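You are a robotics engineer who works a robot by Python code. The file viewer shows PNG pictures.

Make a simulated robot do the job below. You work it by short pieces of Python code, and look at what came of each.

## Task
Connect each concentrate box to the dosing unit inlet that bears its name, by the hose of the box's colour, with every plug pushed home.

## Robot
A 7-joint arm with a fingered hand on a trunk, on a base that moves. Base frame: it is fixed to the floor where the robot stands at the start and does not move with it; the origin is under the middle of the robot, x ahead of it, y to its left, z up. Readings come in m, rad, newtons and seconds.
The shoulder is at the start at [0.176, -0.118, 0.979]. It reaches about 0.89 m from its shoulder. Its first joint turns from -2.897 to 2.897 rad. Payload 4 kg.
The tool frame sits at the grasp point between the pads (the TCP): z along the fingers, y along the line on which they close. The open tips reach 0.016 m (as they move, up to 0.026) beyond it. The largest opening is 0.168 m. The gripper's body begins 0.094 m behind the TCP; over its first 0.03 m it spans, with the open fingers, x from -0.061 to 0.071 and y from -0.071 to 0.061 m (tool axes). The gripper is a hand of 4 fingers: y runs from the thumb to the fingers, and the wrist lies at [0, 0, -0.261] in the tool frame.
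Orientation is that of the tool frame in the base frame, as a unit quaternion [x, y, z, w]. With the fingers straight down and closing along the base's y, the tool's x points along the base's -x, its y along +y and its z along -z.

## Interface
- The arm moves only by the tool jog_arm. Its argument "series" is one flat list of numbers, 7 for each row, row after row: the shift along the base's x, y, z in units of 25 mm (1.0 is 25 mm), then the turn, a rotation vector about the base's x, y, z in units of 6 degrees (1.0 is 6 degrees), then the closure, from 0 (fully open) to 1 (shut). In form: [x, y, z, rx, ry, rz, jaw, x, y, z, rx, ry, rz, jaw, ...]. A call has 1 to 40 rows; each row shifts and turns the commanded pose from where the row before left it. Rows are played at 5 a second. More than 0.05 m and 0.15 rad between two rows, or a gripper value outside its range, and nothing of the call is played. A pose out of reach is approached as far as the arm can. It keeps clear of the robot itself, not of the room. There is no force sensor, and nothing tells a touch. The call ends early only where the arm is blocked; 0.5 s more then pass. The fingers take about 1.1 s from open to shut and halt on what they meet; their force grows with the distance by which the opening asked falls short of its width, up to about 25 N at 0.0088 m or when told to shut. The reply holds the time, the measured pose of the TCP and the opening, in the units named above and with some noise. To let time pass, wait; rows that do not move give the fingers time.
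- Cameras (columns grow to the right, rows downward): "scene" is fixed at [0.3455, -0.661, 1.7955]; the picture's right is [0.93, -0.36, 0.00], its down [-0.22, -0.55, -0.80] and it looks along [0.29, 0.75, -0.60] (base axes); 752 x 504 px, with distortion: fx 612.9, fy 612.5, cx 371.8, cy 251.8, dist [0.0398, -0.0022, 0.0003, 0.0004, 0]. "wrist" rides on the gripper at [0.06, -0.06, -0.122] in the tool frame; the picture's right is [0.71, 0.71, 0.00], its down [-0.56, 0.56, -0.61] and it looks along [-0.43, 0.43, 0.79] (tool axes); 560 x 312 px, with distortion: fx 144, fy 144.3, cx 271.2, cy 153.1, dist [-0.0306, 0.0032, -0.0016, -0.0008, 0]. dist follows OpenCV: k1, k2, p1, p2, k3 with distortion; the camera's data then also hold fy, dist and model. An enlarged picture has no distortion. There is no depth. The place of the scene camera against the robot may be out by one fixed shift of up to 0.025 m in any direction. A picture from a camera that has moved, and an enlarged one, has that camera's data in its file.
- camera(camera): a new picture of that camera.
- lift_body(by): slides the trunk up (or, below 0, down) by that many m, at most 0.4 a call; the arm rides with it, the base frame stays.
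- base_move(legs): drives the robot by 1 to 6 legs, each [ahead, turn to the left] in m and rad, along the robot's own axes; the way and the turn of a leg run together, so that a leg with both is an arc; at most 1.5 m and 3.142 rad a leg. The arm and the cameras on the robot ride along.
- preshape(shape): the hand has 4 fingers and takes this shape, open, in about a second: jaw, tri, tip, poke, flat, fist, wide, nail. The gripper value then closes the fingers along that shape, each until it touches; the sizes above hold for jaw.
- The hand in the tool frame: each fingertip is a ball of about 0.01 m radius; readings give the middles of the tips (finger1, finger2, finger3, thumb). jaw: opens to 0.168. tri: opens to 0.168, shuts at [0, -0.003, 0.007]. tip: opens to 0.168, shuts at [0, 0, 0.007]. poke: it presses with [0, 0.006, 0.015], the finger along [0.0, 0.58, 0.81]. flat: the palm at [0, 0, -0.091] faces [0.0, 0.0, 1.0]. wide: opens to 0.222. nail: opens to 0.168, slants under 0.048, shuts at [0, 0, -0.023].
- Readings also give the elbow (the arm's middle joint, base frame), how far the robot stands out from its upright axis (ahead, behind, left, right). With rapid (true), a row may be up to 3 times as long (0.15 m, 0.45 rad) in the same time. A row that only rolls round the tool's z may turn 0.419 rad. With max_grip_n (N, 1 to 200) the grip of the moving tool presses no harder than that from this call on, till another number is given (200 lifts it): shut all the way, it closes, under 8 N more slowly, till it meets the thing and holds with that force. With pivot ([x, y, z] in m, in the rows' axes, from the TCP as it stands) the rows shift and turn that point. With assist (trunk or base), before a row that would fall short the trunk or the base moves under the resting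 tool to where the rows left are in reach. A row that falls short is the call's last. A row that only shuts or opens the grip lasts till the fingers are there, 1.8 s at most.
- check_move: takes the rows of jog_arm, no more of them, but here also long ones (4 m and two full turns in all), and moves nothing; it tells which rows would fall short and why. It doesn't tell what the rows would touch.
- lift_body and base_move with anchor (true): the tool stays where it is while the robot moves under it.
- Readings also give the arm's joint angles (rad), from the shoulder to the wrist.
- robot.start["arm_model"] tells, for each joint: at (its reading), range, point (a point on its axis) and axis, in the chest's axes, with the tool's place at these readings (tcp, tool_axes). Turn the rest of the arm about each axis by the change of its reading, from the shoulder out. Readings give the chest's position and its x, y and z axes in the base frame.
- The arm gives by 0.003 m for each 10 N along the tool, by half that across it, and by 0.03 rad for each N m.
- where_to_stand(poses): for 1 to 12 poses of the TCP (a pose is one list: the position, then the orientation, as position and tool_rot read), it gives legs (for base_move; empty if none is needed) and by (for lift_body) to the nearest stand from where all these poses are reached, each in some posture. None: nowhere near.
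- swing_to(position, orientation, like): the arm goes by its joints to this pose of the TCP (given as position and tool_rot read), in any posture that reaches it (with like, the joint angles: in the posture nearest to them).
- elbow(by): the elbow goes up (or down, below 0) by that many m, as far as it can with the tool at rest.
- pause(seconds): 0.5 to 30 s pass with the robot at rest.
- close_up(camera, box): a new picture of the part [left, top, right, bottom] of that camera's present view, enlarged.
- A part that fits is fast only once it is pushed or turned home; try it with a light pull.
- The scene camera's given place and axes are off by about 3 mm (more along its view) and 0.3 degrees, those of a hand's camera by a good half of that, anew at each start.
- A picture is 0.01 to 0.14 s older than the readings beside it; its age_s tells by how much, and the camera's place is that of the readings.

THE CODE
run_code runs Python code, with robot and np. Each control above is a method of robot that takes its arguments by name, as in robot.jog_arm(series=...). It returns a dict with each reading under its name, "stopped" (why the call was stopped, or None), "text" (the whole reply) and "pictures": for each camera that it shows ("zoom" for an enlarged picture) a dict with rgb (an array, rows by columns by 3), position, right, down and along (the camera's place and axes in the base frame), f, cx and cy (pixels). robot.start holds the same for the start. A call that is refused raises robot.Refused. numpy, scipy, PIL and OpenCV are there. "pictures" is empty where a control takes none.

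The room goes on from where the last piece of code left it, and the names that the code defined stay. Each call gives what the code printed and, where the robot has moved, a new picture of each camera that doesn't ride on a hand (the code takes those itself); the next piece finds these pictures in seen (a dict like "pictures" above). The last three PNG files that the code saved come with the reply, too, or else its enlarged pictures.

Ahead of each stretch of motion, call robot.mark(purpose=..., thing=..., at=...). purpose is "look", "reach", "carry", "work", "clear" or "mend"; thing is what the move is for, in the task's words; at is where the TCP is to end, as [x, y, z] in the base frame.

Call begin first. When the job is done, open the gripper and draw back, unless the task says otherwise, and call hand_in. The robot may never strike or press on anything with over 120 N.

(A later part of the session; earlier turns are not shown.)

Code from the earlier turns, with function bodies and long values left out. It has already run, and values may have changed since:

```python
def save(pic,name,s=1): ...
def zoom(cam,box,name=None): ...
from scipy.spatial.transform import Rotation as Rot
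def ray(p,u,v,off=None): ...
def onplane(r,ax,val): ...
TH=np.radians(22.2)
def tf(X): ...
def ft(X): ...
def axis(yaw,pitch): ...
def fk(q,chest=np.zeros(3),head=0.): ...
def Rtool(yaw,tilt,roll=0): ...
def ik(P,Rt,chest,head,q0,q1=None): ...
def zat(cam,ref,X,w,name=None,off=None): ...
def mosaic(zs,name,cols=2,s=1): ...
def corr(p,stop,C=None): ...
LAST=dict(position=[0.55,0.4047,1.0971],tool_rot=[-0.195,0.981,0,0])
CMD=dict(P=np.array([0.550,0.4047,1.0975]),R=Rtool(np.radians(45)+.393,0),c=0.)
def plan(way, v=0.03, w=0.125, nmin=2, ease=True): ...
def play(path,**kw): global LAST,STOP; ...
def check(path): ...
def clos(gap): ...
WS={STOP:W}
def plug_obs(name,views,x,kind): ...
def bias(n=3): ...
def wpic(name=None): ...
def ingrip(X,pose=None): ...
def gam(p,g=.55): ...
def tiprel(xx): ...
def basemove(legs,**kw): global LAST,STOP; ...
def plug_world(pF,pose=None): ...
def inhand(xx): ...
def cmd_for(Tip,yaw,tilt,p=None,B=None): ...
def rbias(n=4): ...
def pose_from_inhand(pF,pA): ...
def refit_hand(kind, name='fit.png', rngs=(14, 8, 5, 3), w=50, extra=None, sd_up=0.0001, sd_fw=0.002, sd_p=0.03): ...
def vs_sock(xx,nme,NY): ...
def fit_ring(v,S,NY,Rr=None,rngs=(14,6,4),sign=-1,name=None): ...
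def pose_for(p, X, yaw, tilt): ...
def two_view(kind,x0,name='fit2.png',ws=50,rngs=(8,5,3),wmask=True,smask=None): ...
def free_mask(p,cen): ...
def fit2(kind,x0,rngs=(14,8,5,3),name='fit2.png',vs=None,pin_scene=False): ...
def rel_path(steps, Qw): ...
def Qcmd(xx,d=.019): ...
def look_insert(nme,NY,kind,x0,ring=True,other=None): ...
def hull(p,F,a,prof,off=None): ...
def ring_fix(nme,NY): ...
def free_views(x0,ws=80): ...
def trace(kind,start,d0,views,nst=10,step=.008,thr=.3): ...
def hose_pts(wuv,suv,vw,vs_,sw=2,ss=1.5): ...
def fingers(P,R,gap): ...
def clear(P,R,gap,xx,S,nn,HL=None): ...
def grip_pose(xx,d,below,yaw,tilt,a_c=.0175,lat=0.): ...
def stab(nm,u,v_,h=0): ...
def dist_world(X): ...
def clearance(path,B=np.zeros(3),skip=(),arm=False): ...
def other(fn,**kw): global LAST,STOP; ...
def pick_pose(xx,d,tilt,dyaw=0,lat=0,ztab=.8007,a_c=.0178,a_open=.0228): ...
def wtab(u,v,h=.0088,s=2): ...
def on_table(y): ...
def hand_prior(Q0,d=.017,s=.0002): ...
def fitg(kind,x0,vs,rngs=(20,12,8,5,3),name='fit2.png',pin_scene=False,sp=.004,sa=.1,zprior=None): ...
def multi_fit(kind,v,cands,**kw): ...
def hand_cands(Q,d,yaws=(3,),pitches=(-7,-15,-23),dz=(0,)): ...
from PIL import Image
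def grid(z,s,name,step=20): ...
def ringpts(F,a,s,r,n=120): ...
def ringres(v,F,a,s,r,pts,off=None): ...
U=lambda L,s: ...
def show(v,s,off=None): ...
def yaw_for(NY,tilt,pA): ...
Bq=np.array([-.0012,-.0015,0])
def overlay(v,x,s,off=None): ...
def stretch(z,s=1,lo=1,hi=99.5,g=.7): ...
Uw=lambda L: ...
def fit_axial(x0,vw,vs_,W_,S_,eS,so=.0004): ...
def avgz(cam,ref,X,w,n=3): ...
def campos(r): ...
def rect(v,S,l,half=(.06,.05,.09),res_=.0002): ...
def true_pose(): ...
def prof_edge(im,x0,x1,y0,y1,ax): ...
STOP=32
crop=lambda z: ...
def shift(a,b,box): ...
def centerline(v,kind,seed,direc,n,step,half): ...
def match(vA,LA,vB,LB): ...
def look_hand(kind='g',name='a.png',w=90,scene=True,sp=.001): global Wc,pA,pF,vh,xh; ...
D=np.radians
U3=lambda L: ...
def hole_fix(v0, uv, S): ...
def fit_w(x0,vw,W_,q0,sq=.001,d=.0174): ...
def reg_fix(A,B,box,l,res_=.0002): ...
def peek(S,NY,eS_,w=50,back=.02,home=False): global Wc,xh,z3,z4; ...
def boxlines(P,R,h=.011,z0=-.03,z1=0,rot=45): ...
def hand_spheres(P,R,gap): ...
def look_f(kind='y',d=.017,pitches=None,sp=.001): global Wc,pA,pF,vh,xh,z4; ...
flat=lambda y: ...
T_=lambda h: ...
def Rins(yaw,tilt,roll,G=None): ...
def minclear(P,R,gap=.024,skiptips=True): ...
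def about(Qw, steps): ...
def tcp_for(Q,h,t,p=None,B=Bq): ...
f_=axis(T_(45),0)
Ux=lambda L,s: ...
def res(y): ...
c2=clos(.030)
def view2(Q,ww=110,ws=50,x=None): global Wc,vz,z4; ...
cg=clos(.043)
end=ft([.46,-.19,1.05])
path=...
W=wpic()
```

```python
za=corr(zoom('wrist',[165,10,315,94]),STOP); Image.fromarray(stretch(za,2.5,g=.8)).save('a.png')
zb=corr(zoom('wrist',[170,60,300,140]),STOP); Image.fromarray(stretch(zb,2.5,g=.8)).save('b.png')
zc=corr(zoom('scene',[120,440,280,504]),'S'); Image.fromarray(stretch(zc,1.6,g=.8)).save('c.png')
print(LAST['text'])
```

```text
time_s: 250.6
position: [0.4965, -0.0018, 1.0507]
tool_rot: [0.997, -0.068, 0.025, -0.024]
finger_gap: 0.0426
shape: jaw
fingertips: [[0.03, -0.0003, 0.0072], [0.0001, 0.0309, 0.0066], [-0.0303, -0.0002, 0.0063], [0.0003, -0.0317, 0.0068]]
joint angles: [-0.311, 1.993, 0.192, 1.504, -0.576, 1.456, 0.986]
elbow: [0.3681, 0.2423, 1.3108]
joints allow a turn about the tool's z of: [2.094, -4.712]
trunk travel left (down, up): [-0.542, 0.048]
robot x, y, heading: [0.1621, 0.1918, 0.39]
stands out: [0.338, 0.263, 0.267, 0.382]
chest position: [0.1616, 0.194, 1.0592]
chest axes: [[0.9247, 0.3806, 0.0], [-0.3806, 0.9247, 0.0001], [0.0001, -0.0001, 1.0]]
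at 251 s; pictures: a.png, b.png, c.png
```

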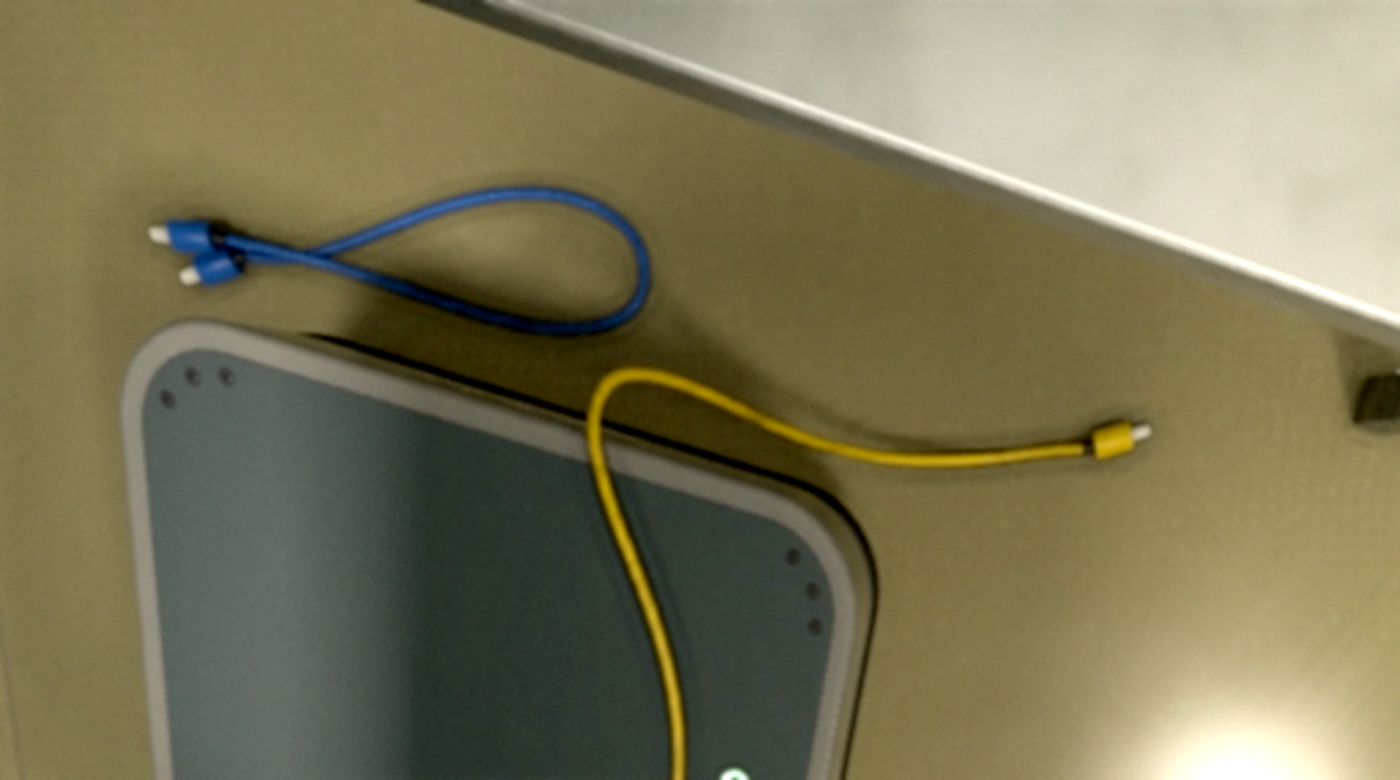

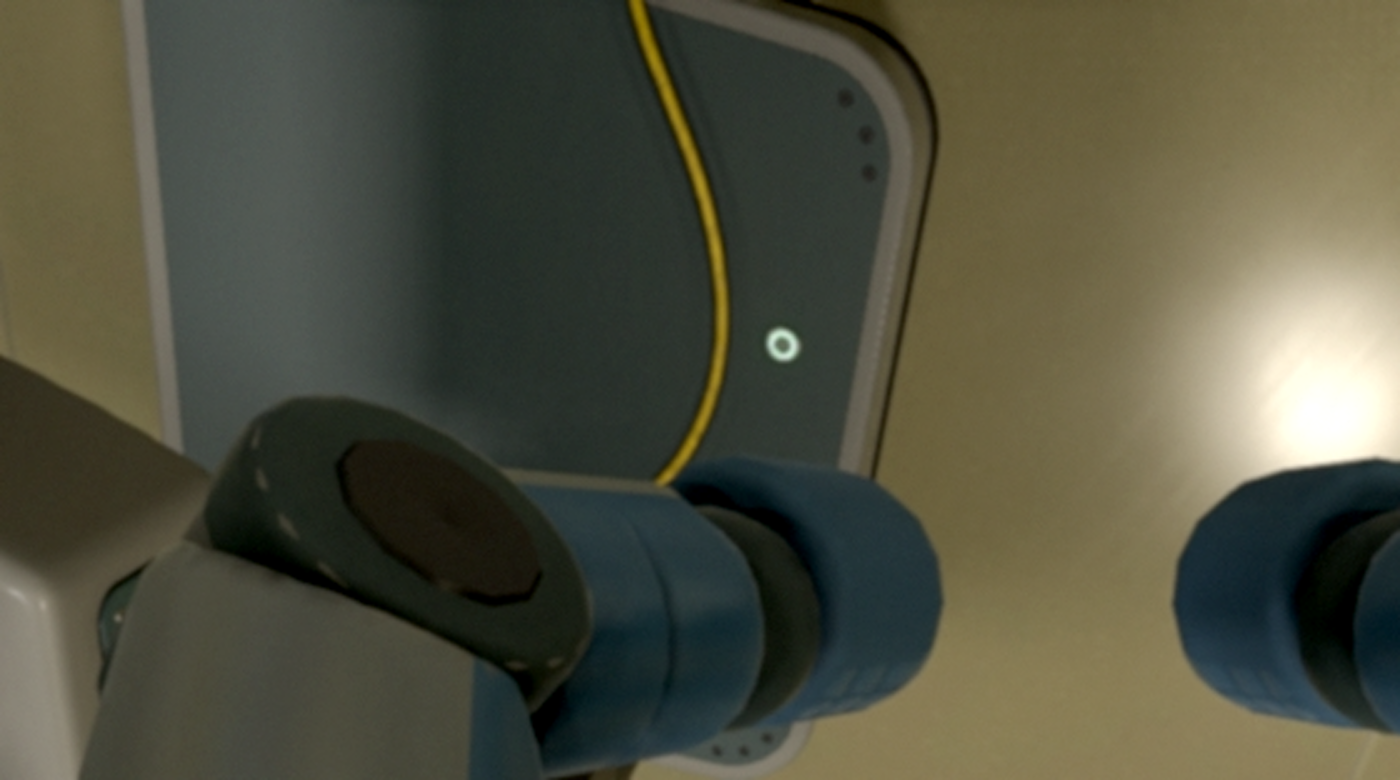

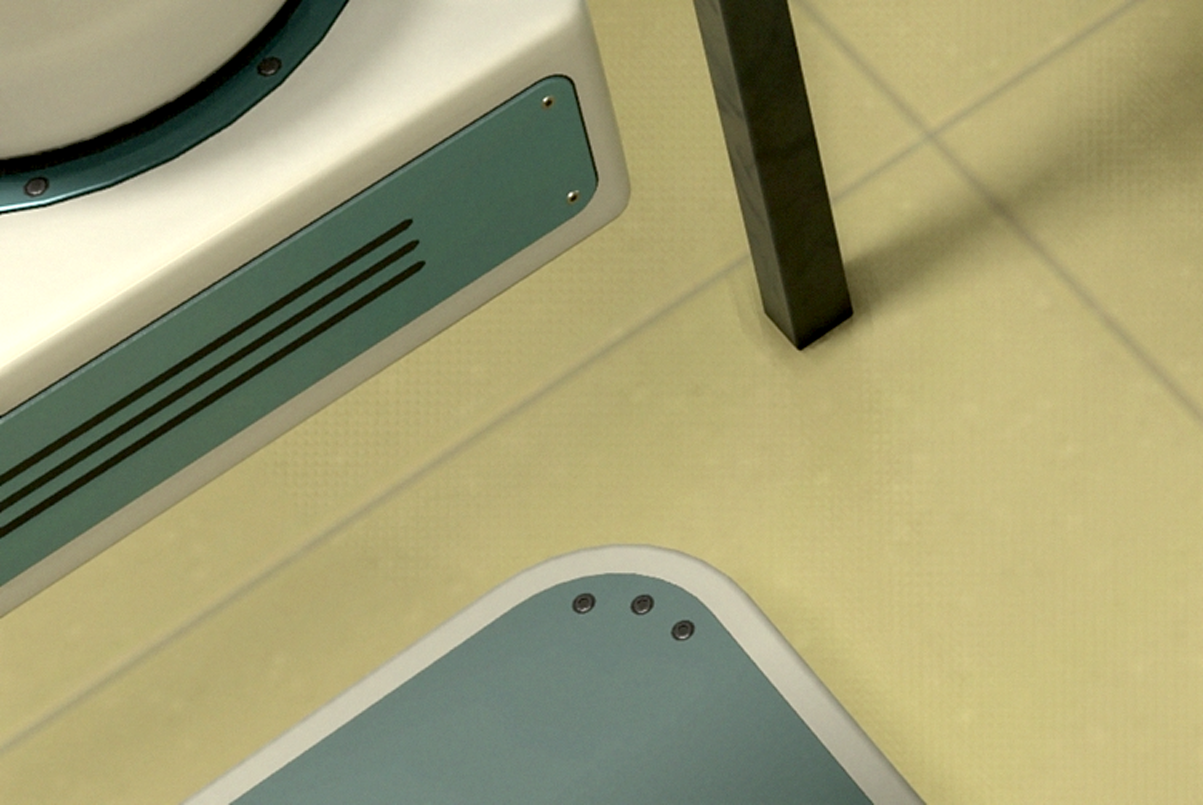

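```python
def tri(r1,r2):
    A=np.zeros((3,3));b=np.zeros(3)
    for o,d in (r1,r2): M=np.eye(3)-np.outer(d,d); A+=M; b+=M@o
    X=np.linalg.solve(A,b); return X,[np.linalg.norm(np.cross(X-o,d)) for o,d in (r1,r2)]
for a_,c_ in (((167,399),(583,603)),((192,376),(642,604)),((226,376),(683,630))):
    X,e=tri(ray(za,*Ux(a_,2.5)),ray(zc,*Ux(c_,1.6))); print(tf(X),e)
zbase=X[2]
fl=lambda v,p,s,z=.008:tf(onplane(ray(v,*Ux(p,s)),2,z)).round(3)
print('yellow floor plug tip',fl(za,(1150,431),2.5),'F',fl(za,(1131,435),2.5),'rear',fl(za,(1093,444),2.5))
print('hose',[fl(za,p,2.5,.003) for p in [(1040,451),(980,457),(900,459),(820,441),(740,408)]],[fl(za,p,2.5,zbase) for p in [(640,372),(595,420),(630,550),(680,740)]],[fl(zb,p,2.5,zbase) for p in [(722,320),(700,425),(665,483)]])
print('blue',[fl(za,p,2.5) for p in [(150,234),(168,235),(212,235),(180,277),(197,273),(238,262),(320,255),(520,192),(645,270),(560,330)]])
print('base corners',[fl(za,p,2.5,zbase) for p in [(200,322),(800,500),(850,600),(125,400)]])
print('leg',fl(za,(1360,420),2.5,0))
b=np.array(LAST['robot x, y, heading']); print(tf([b[0],b[1],0]))
```

```text
[0.4292 0.3171 0.2464] [np.float64(0.001392653488777056), np.float64(0.0013926534887769677)]
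[0.4448 0.3017 0.2464] [np.float64(0.0014448557041563978), np.float64(0.0014448557041564132)]
[0.4501 0.282  0.2464] [np.float64(0.0013962152727949016), np.float64(0.0013962152727947238)]
yellow floor plug tip [ 0.576 -0.283  0.008] F [ 0.57  -0.27   0.008] rear [ 0.557 -0.244  0.008]
hose [array([ 0.542, -0.206,  0.003]), array([ 0.527, -0.162,  0.003]), array([ 0.509, -0.103,  0.003]), array([ 0.505, -0.041,  0.003]), array([0.509, 0.022, 0.003])] [array([0.516, 0.042, 0.246]), array([0.486, 0.066, 0.246]), array([0.423, 0.038, 0.246]), array([ 0.319, -0.007,  0.246])] [array([ 0.305, -0.008,  0.246]), array([ 0.236, -0.002,  0.246]), array([0.192, 0.016, 0.246])]
blue [array([0.502, 0.443, 0.008]), array([0.504, 0.43 , 0.008]), array([0.512, 0.4  , 0.008]), array([0.482, 0.424, 0.008]), array([0.487, 0.412, 0.008]), array([0.501, 0.383, 0.008]), array([0.521, 0.326, 0.008]), array([0.593, 0.189, 0.008]), array([0.573, 0.1  , 0.008]), array([0.522, 0.156, 0.008])]
base corners [array([0.474, 0.294, 0.246]), array([ 0.478, -0.061,  0.246]), array([ 0.432, -0.102,  0.246]), array([0.423, 0.34 , 0.246])]
leg [ 0.624 -0.437  0.   ]
[0.2226 0.1163 0.    ]
at 251 s; pictures: none, as the robot has not moved
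```

```python
ch=np.array(LAST['chest position']); hd=b[2]; q0=np.array(LAST['joint angles'])
def ikpath(poses,chz,q0,show=True,ch_=None,hd_=None):
    c=(np.array(LAST['chest position']) if ch_ is None else np.array(ch_)).copy(); c[2]=chz
    h=LAST['robot x, y, heading'][2] if hd_ is None else hd_
    for X,hh,t,*ro in poses:
        q0,e=ik(ft(X),Rtool(T_(hh),D(t),D(ro[0]) if ro else 0),c,h,q0); J=fk(q0,c,h)[2]
        if show: print(X,hh,t,'err %.2f'%e,q0.round(2),'sh',tf(J[2]).round(2),'el',tf(J[3]).round(2),'j5',tf(J[4]).round(2))
    return q0
q1=ikpath([((.46,-.21,.95),-10,2),((.46,-.23,.82),-40,0),((.46,-.24,.70),-60,0)],1.059,q0)
for cz in (.659,.60):
    print(cz); ikpath([((.46,-.24,cz-.359),-60,0),((.52,-.24,.15),-63,0),((.55,-.24,.017),-63,0),((.55,-.24,.025),-63,20)],cz,q1)
print(robot.where_to_stand(poses=[[*ft([.55,-.24,.017]),*Rot.from_matrix(Rtool(T_(-63),0)).as_quat()]])['text'])
```

```text
(0.46, -0.21, 0.95) -10 2 err 0.00 [-0.43  1.98  0.34  1.65 -0.08  1.14  1.06] sh [0.43 0.19 1.06] el [0.44 0.07 1.29] j5 [ 0.44 -0.14  1.24]
(0.46, -0.23, 0.82) -40 0 err 0.00 [-0.42  1.93  0.63  1.69 -0.    0.82  1.55] sh [0.43 0.19 1.06] el [0.45 0.   1.25] j5 [ 0.46 -0.18  1.13]
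(0.46, -0.24, 0.7) -60 0 err 0.00 [-0.37  1.89  0.95  1.62 -0.    0.57  1.89] sh [0.44 0.18 1.06] el [ 0.45 -0.06  1.18] j5 [ 0.46 -0.2   1.02]
0.659
(0.46, -0.24, 0.30000000000000004) -60 0 err 0.00 [-0.37  1.89  0.95  1.62 -0.    0.57  1.89] sh [0.44 0.18 0.66] el [ 0.45 -0.06  0.78] j5 [ 0.46 -0.2   0.62]
(0.52, -0.24, 0.15) -63 0 err 0.00 [-0.25  1.64  1.42  1.32 -0.    0.39  2.07] sh [0.44 0.16 0.66] el [ 0.49 -0.1   0.66] j5 [ 0.51 -0.21  0.48]
(0.55, -0.24, 0.017) -63 0 err 0.00 [ 0.05  1.24  1.92  0.88 -0.    0.34  2.17] sh [0.45 0.11 0.66] el [ 0.51 -0.11  0.54] j5 [ 0.54 -0.22  0.35]
(0.55, -0.24, 0.025) -63 20 err 0.00 [-0.2   1.6   1.87  1.12 -0.1  -0.18  2.06] sh [0.45 0.15 0.66] el [ 0.49 -0.08  0.55] j5 [ 0.5  -0.15  0.34]
0.6
(0.46, -0.24, 0.241) -60 0 err 0.00 [-0.37  1.89  0.95  1.62 -0.    0.57  1.89] sh [0.44 0.18 0.6 ] el [ 0.45 -0.06  0.72] j5 [ 0.46 -0.2   0.56]
(0.52, -0.24, 0.15) -63 0 err 0.00 [-0.32  1.7   1.24  1.44 -0.    0.46  2.08] sh [0.44 0.17 0.6 ] el [ 0.49 -0.08  0.65] j5 [ 0.51 -0.21  0.48]
(0.55, -0.24, 0.017) -63 0 err 0.00 [-0.11  1.42  1.69  1.09 -0.    0.36  2.15] sh [0.45 0.14 0.6 ] el [ 0.51 -0.11  0.53] j5 [ 0.54 -0.21  0.35]
(0.55, -0.24, 0.025) -63 20 err 0.00 [-0.36  1.75  1.64  1.32 -0.1  -0.16  2.07] sh [0.44 0.18 0.6 ] el [ 0.49 -0.08  0.55] j5 [ 0.5  -0.15  0.34]
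legs: []
by: -0.5
at 251 s; pictures: scene
```

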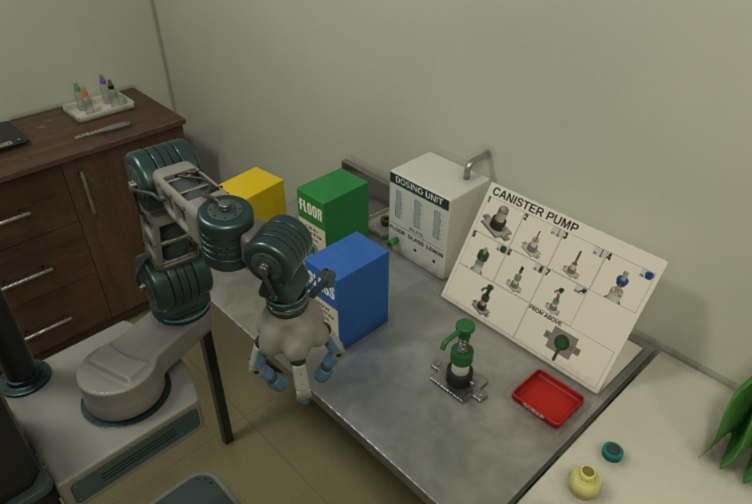

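```python
end=ft([.47,-.27,.69])
path=plan([(ft([.46,-.23,.90]),T_(-25),D(2),cg),(end,T_(-62),0,cg)],v=.04)
check(path); clearance(path,Bq,arm=True)
robot.mark(purpose='mend',thing='fallen yellow hose: reach its plug on the floor',at=ft([.55,-.24,.018]).tolist())
play(path)
print(tf(LAST['elbow']),LAST['stands out'])
W=wpic(); Wc=corr(W,STOP); save(gam(W),'a.png',2.5)
```

```text
13 rows: every row is in reach
fingertips at the last pose, as now bent (base frame): [[0.539, -0.103, 0.683], [0.505, -0.076, 0.684], [0.533, -0.044, 0.685], [0.567, -0.071, 0.683]]
clear mm: {'table': (38, 'mid', 10)} [-0.3   1.81  1.03  1.49 -0.    0.62  1.93]
stop 94 t 253.7 stopped None pos [ 0.5369 -0.0747  0.6889] err mm [-0.3 -2.3 -1.1] rot err [0.0125 0.0048 0.0012] gap 0.0426
  q [-0.288, 1.798, 1.035, 1.482, 0.0, 0.639, 1.93] chest [0.1627, 0.1943, 1.0578] tips [[0.0311, -0.0003, 0.007], [0.0001, 0.0309, 0.0066], [-0.0303, -0.0002, 0.0063], [0.0003, -0.0317, 0.0068]]
[ 0.4564 -0.0779  1.1622] [0.323, 0.263, 0.267, 0.494]
at 254 s; pictures: scene, a.png
```

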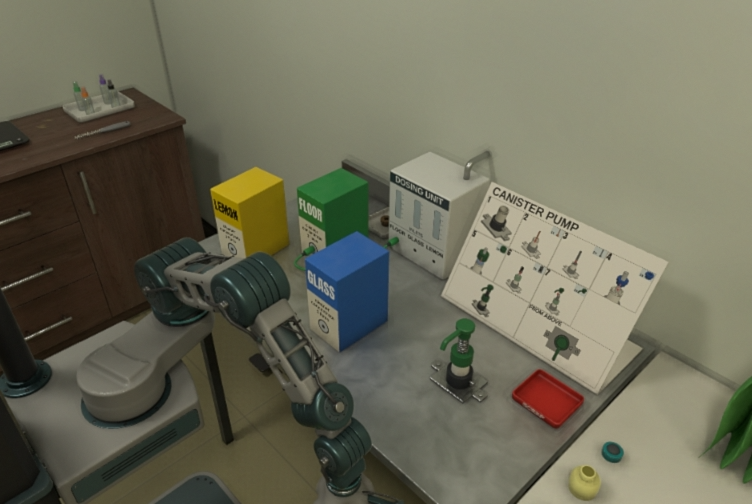

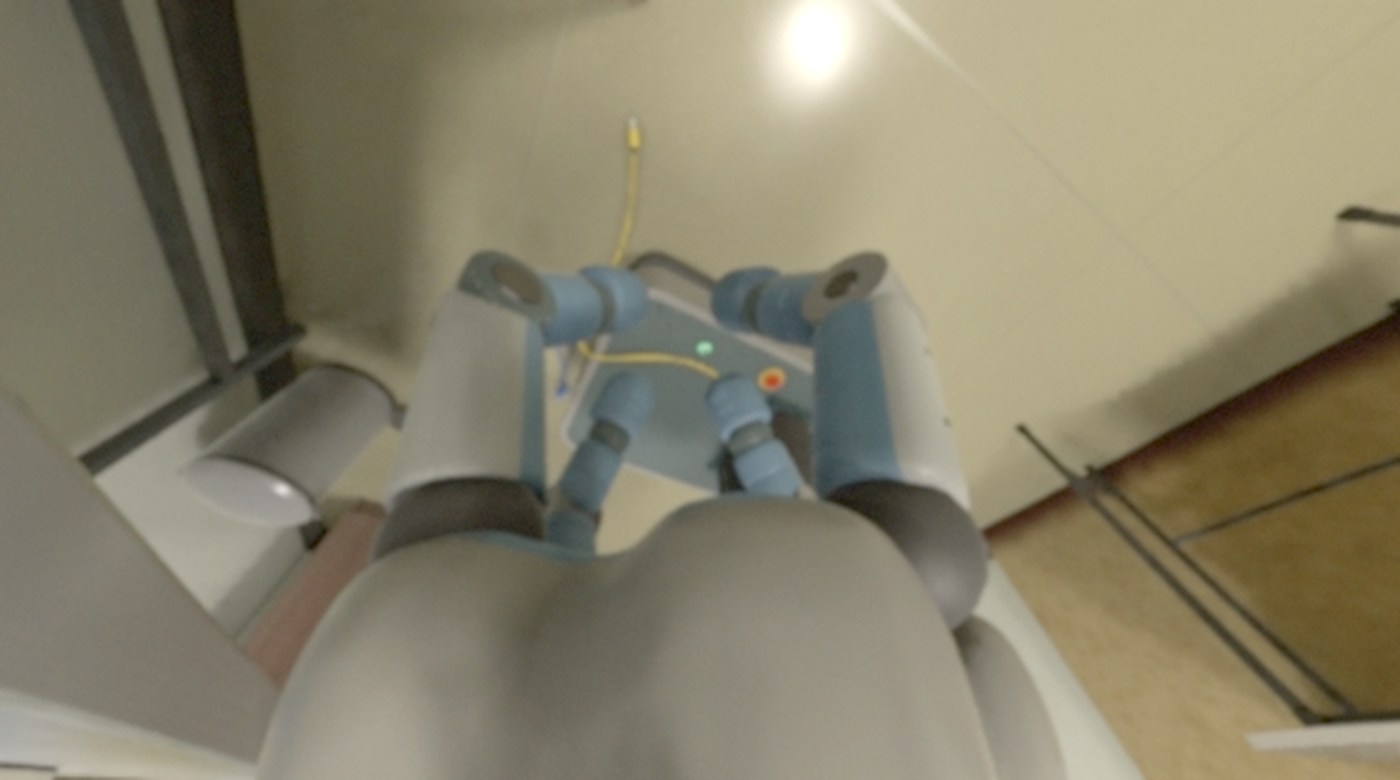

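```python
z94=corr(zoom('wrist',[190,35,330,113]),STOP); z94b=corr(zoom('wrist',[200,110,340,188]),STOP)
mosaic([stretch(z94,2,g=.8),stretch(z94b,2,g=.8)],'b.png',1)
def liftbody(by,**kw):
    old=LAST['chest position'][2]; CMD['P']=CMD['P']+[0,0,0 if kw.get('anchor') else by]
    return other(robot.lift_body,by=by,**kw)
liftbody(-.4)
W=wpic(); Wc=corr(W,STOP); save(gam(W),'a.png',2.5)
z95=corr(zat('wrist',Wc,ft([.545,-.21,.02]),200),STOP); Image.fromarray(stretch(z95,2.4,g=.8)).save('c.png')
```

```text
stop 95 None [ 0.5372 -0.0731  0.2902] err [ 0.  -0.7  0.2] [0.0112 0.0033 0.0027] q [-0.293, 1.803, 1.035, 1.482, 0.0, 0.635, 1.93] elbow [ 0.4588 -0.0778  0.7639] [0.1619, 0.1932, 0.6596]
at 259 s; pictures: scene, b.png, a.png, c.png
```

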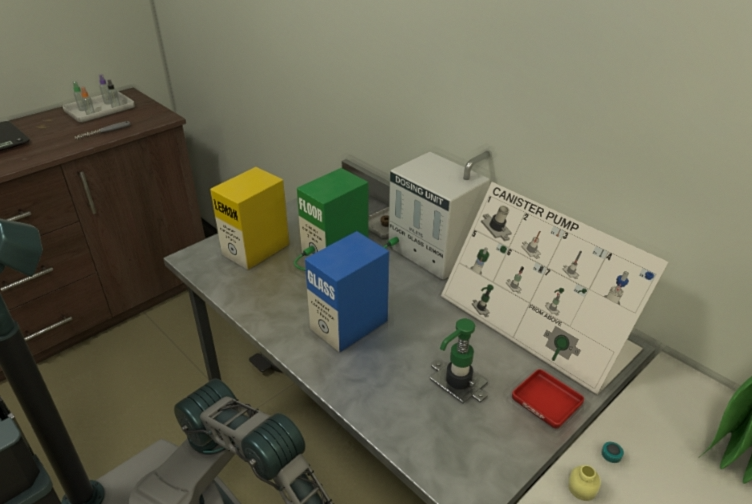

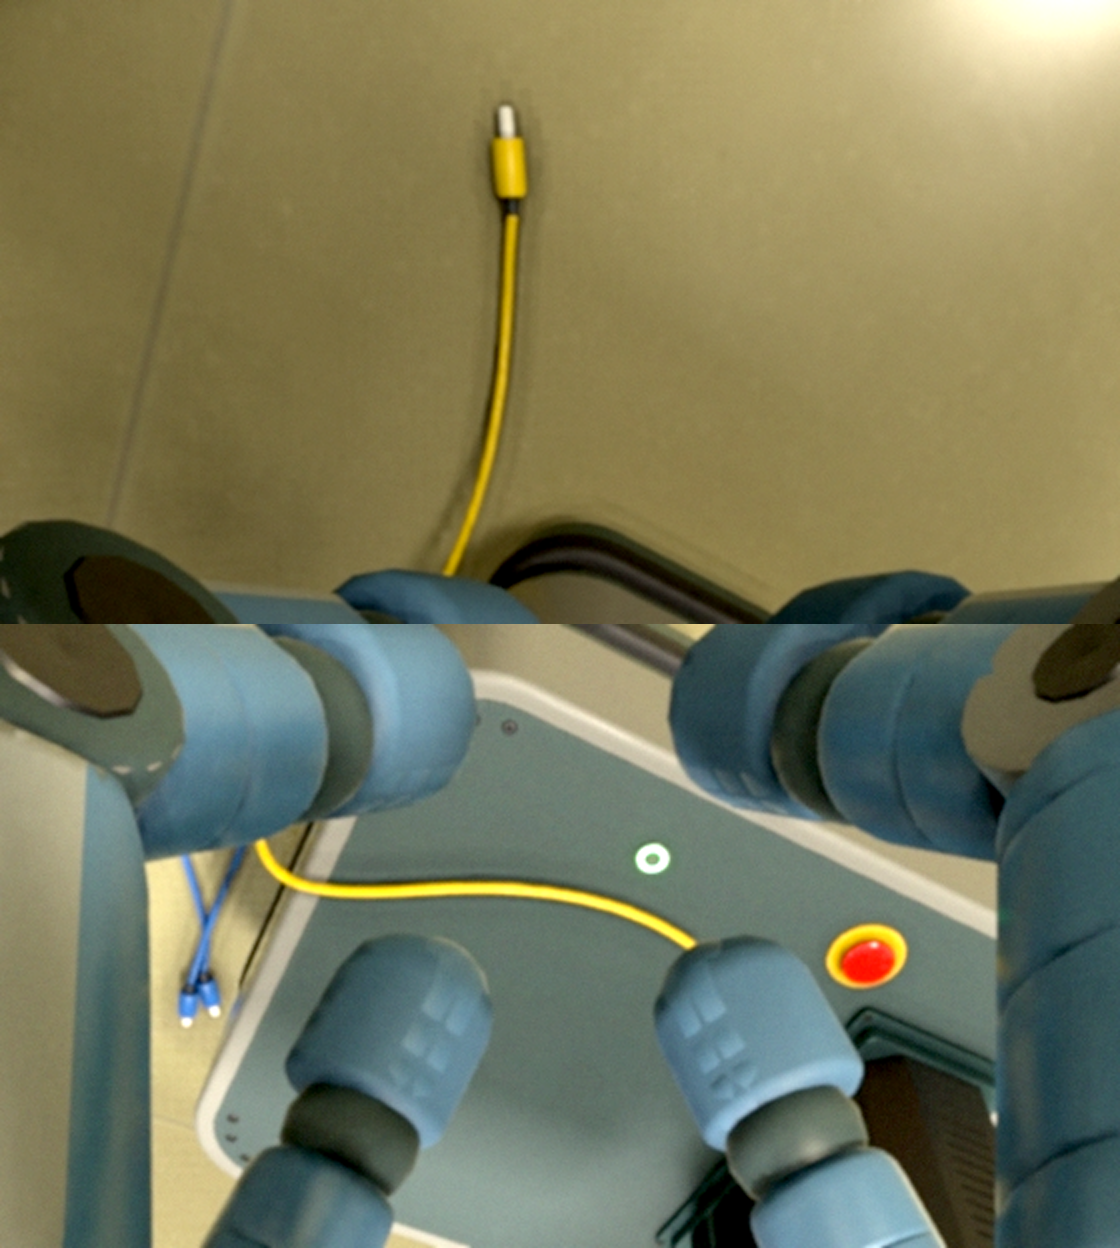

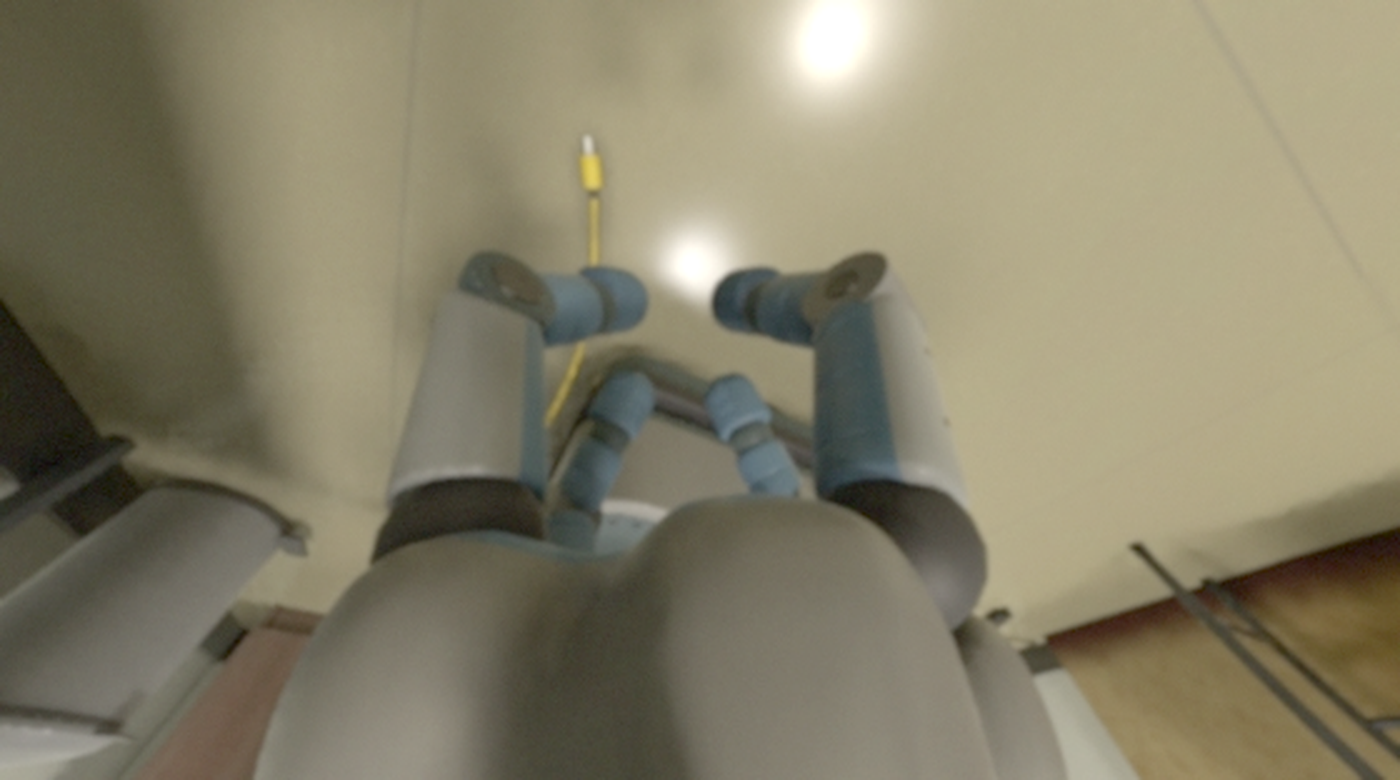

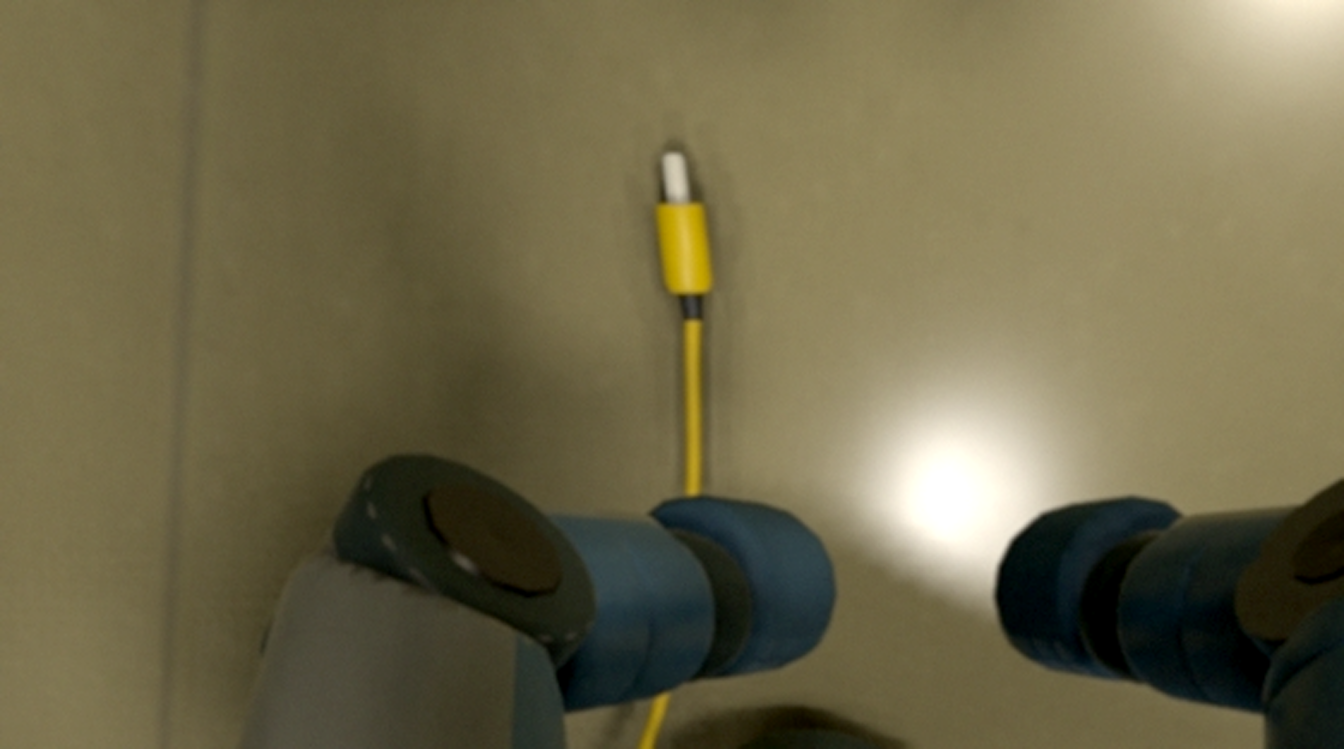

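```python
T0=onplane(ray(z95,*Ux((674,153),2.4)),2,.0087); F0=onplane(ray(z95,*Ux((680,204),2.4)),2,.0087); B0=onplane(ray(z95,*Ux((690,293),2.4)),2,.0087)
print(tf(T0),tf(F0),tf(B0),np.linalg.norm(T0-B0))
yw=np.arctan2(*(T0-B0)[1::-1]); print(np.degrees(yw-TH))
on_floor=lambda y:np.array([(y[2]-.0087)/.0003,y[4]/.01])
zz=corr(avgz('wrist',Wc,F0-.008*axis(yw,0),50,2),STOP)
xp=fitg('y',np.r_[F0,yw,0],[zz],rngs=(10,6,4),zprior=on_floor); print(tf(xp[:3]),np.degrees(xp[3]-TH))
hp=np.degrees(xp[3]-TH)
Qg=xp[:3]-.017*axis(xp[3],0); pQ=np.array([.0165,.0012,-.0058])
G=tcp_for(Qg,hp,-2); G[2]=.048; print(tf(G))
path=plan([(G+[0,0,.07]-.005*axis(xp[3]+np.pi/2,0),T_(hp),D(-1),cg),(G,T_(hp),D(-2),cg)],v=.035)
ext=[(G-[0,0,.034],Rtool(T_(hp),D(-2)),cg)]
for (X,h,t) in [((.565,-.27,.02),-68,8),((.57,-.29,.028),-74,18),((.575,-.31,.035),-80,30),((.578,-.33,.04),-85,40),((.58,-.33,.045),-85,48)]:
    ext.append((tcp_for(ft(X),h,t),Rtool(T_(h),D(t)),clos(.026)))
check(path+ext); clearance(path+ext,Bq,arm=True)
```

```text
[ 0.5749 -0.2798  0.0087] [ 0.5679 -0.2662  0.0087] [ 0.5548 -0.2403  0.0087] 0.04425936905313216
-63.03764904133404
fit [ 0.6262 -0.0316  0.0091] [-40.   -0.2] [141, 88]
[ 0.5679 -0.2658  0.0091] -62.1631094051343
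[ 0.5529 -0.236   0.048 ]
16 rows: would fall short: row 16 (row 16: joint 3, 7 at its end (1 is at the shoulder); short by 0.001 m and 0.07 rad; the last pose is in reach with the trunk moved by -0.05 m; with assist the robot looks for a place from which the rows are in reach)
fingertips at the last pose, as now bent (base frame): [[0.645, -0.099, 0.048], [0.631, -0.073, 0.016], [0.669, -0.053, 0.017], [0.684, -0.079, 0.048]]
clear mm: {'table': (36, 'elbow', 2)} [ 0.11  0.9   2.06  1.08  0.43 -0.69  2.99]
at 259 s; pictures: scene, fit2.png
```

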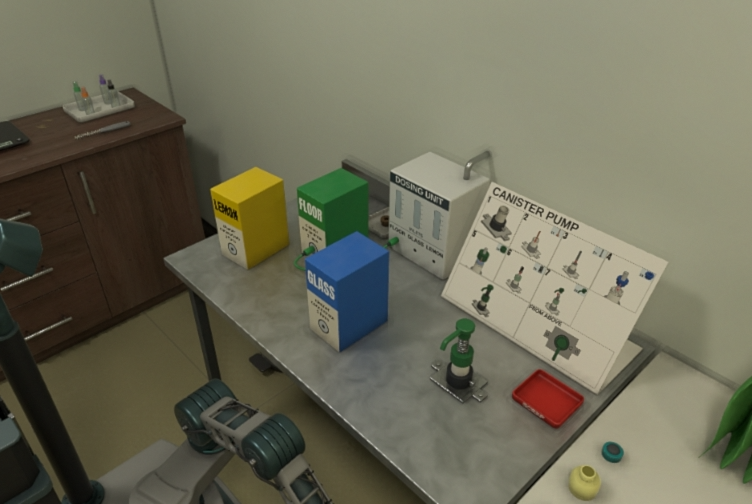

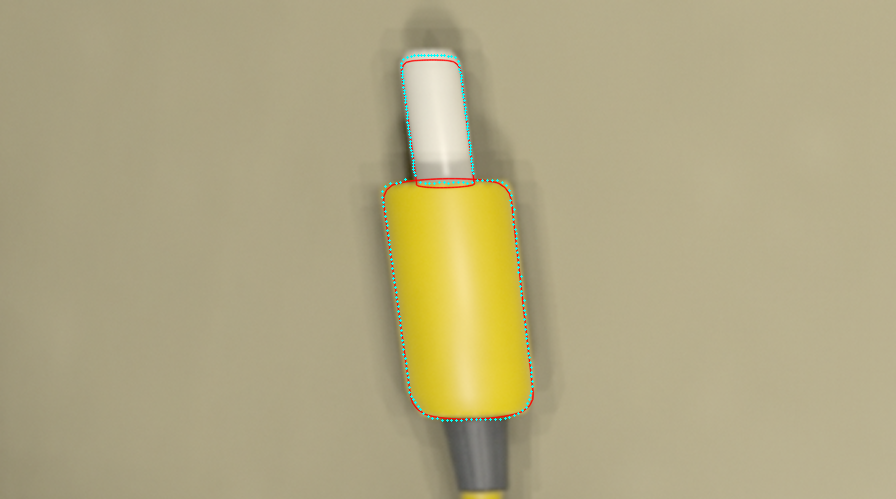

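```python
liftbody(-.06)
path=plan([(G+[0,0,.06]-.008*axis(xp[3]+np.pi/2,0),T_(hp),D(-1),cg),(G,T_(hp),D(-2),cg)],v=.035)
check(path+ext); clearance(path+ext,Bq,arm=True)
play(path)
Wc=corr(wpic(),STOP)
zz=corr(avgz('wrist',Wc,xp[:3]-.012*axis(xp[3],0),90,2),STOP)
xp=fitg('y',xp,[zz],rngs=(14,8,5,3),zprior=on_floor); print(tf(xp[:3]),np.degrees(xp[3]-TH)); inhand(xp)
xf=fitg('y',xp,[zz],rngs=(4,3),name=None,zprior=lambda y:np.array([y[4]/.005]),sp=.02)
save(gam(WS[STOP]),'a.png',2.5)
```

```text
stop 96 None [ 0.5369 -0.0726  0.2295] err [-0.3 -0.2 -0.5] [0.0112 0.0033 0.0027] q [-0.295, 1.805, 1.038, 1.478, 0.0, 0.637, 1.93] elbow [ 0.4557 -0.0741  0.705 ] [0.1613, 0.1942, 0.5997]
14 rows: every row is in reach
fingertips at the last pose, as now bent (base frame): [[0.644, -0.099, 0.048], [0.631, -0.073, 0.016], [0.669, -0.053, 0.017], [0.683, -0.079, 0.048]]
clear mm: {} [-0.47  1.59  1.93  0.95  0.31 -0.52  2.77]
stop 97 t 262.0 stopped None pos [ 0.6017 -0.0097  0.0484] err mm [ 0.6 -0.1  0.4] rot err [0.0017 0.0054 0.0027] gap 0.0426
  q [-0.168, 1.463, 1.58, 1.161, 0.012, 0.44, 2.142] chest [0.1624, 0.194, 0.5964] tips [[0.0311, -0.0003, 0.007], [0.0001, 0.0309, 0.0066], [-0.0303, -0.0002, 0.0063], [0.0003, -0.0317, 0.0068]]
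fit [ 0.6278 -0.0318  0.009 ] [-38.8   0.5] [126, 65]
[ 0.5692 -0.2667  0.009 ] -61.03892958590335
in hand: F [ 0.0359 -0.0001 -0.0367] yaw 1.0 pitch 2.8
fit [ 0.6281 -0.032   0.0095] [-38.8   0.2] [126, 65]
at 262 s; pictures: scene, fit2.png, a.png
```

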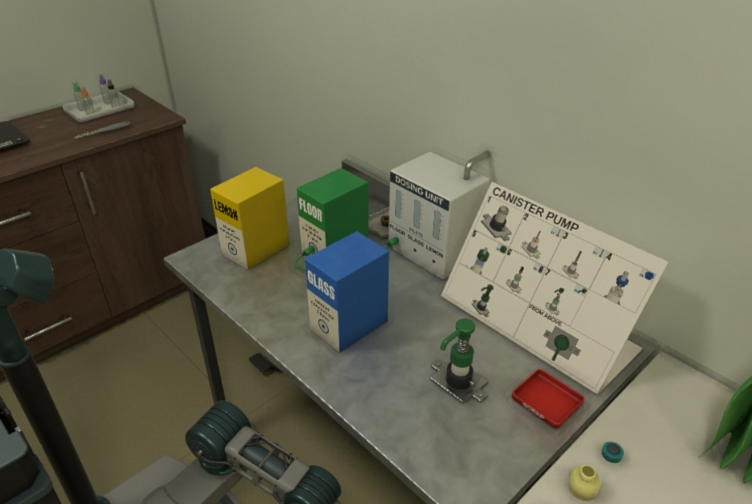

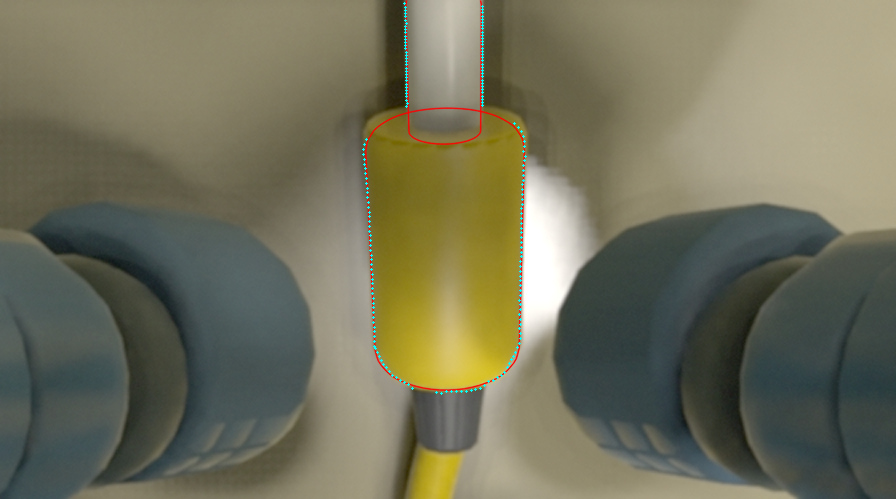

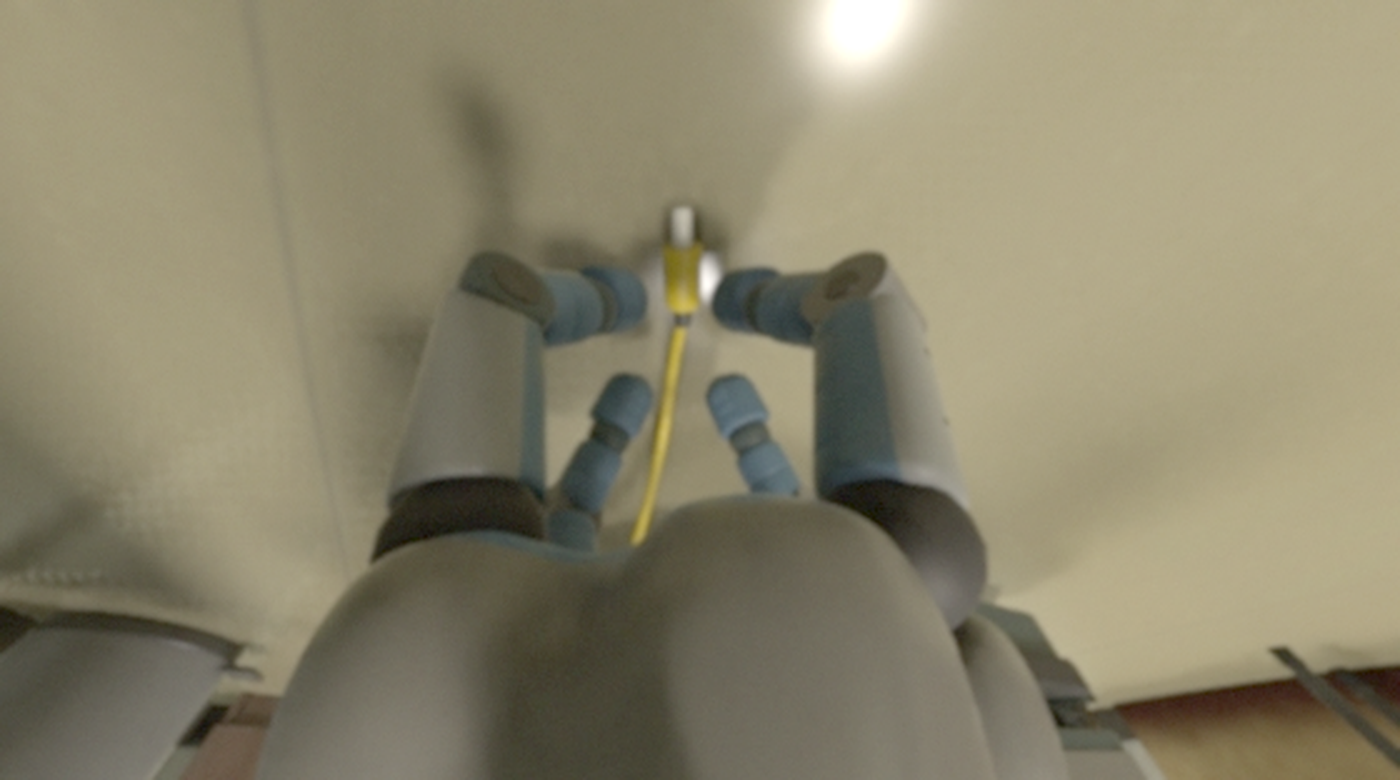

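```python
P,R=true_pose(); B=P-CMD['P']; print(B)
hp=np.degrees(xp[3]-TH)-3; Qg=xp[:3]-.017*axis(xp[3],0)
G=tcp_for(Qg,hp,-2,B=B); Rg=Rtool(T_(hp),D(-2)); at=lambda z:np.r_[G[:2],z]
c35=clos(.035); c26=clos(.026)
robot.mark(purpose='reach',thing='yellow plug on the floor',at=at(.016).tolist())
play([(at(.036),Rg,cg),(at(.025),Rg,cg),(at(.020),Rg,cg),(at(.0185),Rg,c35),(at(.0165),Rg,c35),(at(.0145),Rg,c35),(at(.0135),Rg,c35)],max_grip_n=3.5)
play([(at(.0135),Rg,c26),(at(.0135),Rg,c26)],max_grip_n=3.5)
pA=axis(D(3),D(2)); pF=np.array([.0165,.0012,-.007])+.017*pA
look_f('y',.017,pitches=(2,-5,9)); save(gam(WS[STOP]),'b.png',2.5)
```

```text
[ 0.0003 -0.     -0.0009]
stop 98 t 263.9 stopped None pos [ 0.602  -0.0145  0.0162] err mm [ 0.7 -3.3  2.7] rot err [ 0.0002 -0.0042  0.0013] gap 0.0359
  q [-0.089, 1.389, 1.689, 1.068, 0.003, 0.417, 2.176] chest [0.1621, 0.1941, 0.5965] tips [[0.0246, 0.0008, 0.005], [0.0002, 0.0231, 0.0052], [-0.0225, 0.0002, 0.0048], [0.0002, -0.0252, 0.0039]]
stop 99 t 264.4 stopped None pos [ 0.602  -0.0145  0.0162] err mm [ 0.7 -3.3  2.7] rot err [ 0.0002 -0.0041 -0.    ] gap 0.0359
  q [-0.091, 1.389, 1.688, 1.07, 0.002, 0.415, 2.176] chest [0.1621, 0.1941, 0.5965] tips [[0.0246, 0.0008, 0.005], [0.0002, 0.0231, 0.0052], [-0.0225, 0.0002, 0.0048], [0.0002, -0.0252, 0.0039]]
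fit [ 0.6285 -0.0351  0.0099] [-41.5  -5. ] [38, 76]
in hand: F [ 0.0342  0.0015 -0.0047] yaw 0.4 pitch -3.2
  tip along -0.0175 lat -0.0193 up -0.0013
  tip along -0.0504 lat -0.0176 up -0.0034
  tip along -0.0501 lat 0.0147 up -0.0028
  tip along -0.0161 lat 0.0163 up -0.0000
at 264 s; pictures: scene, a.png, fit2.png, b.png
```

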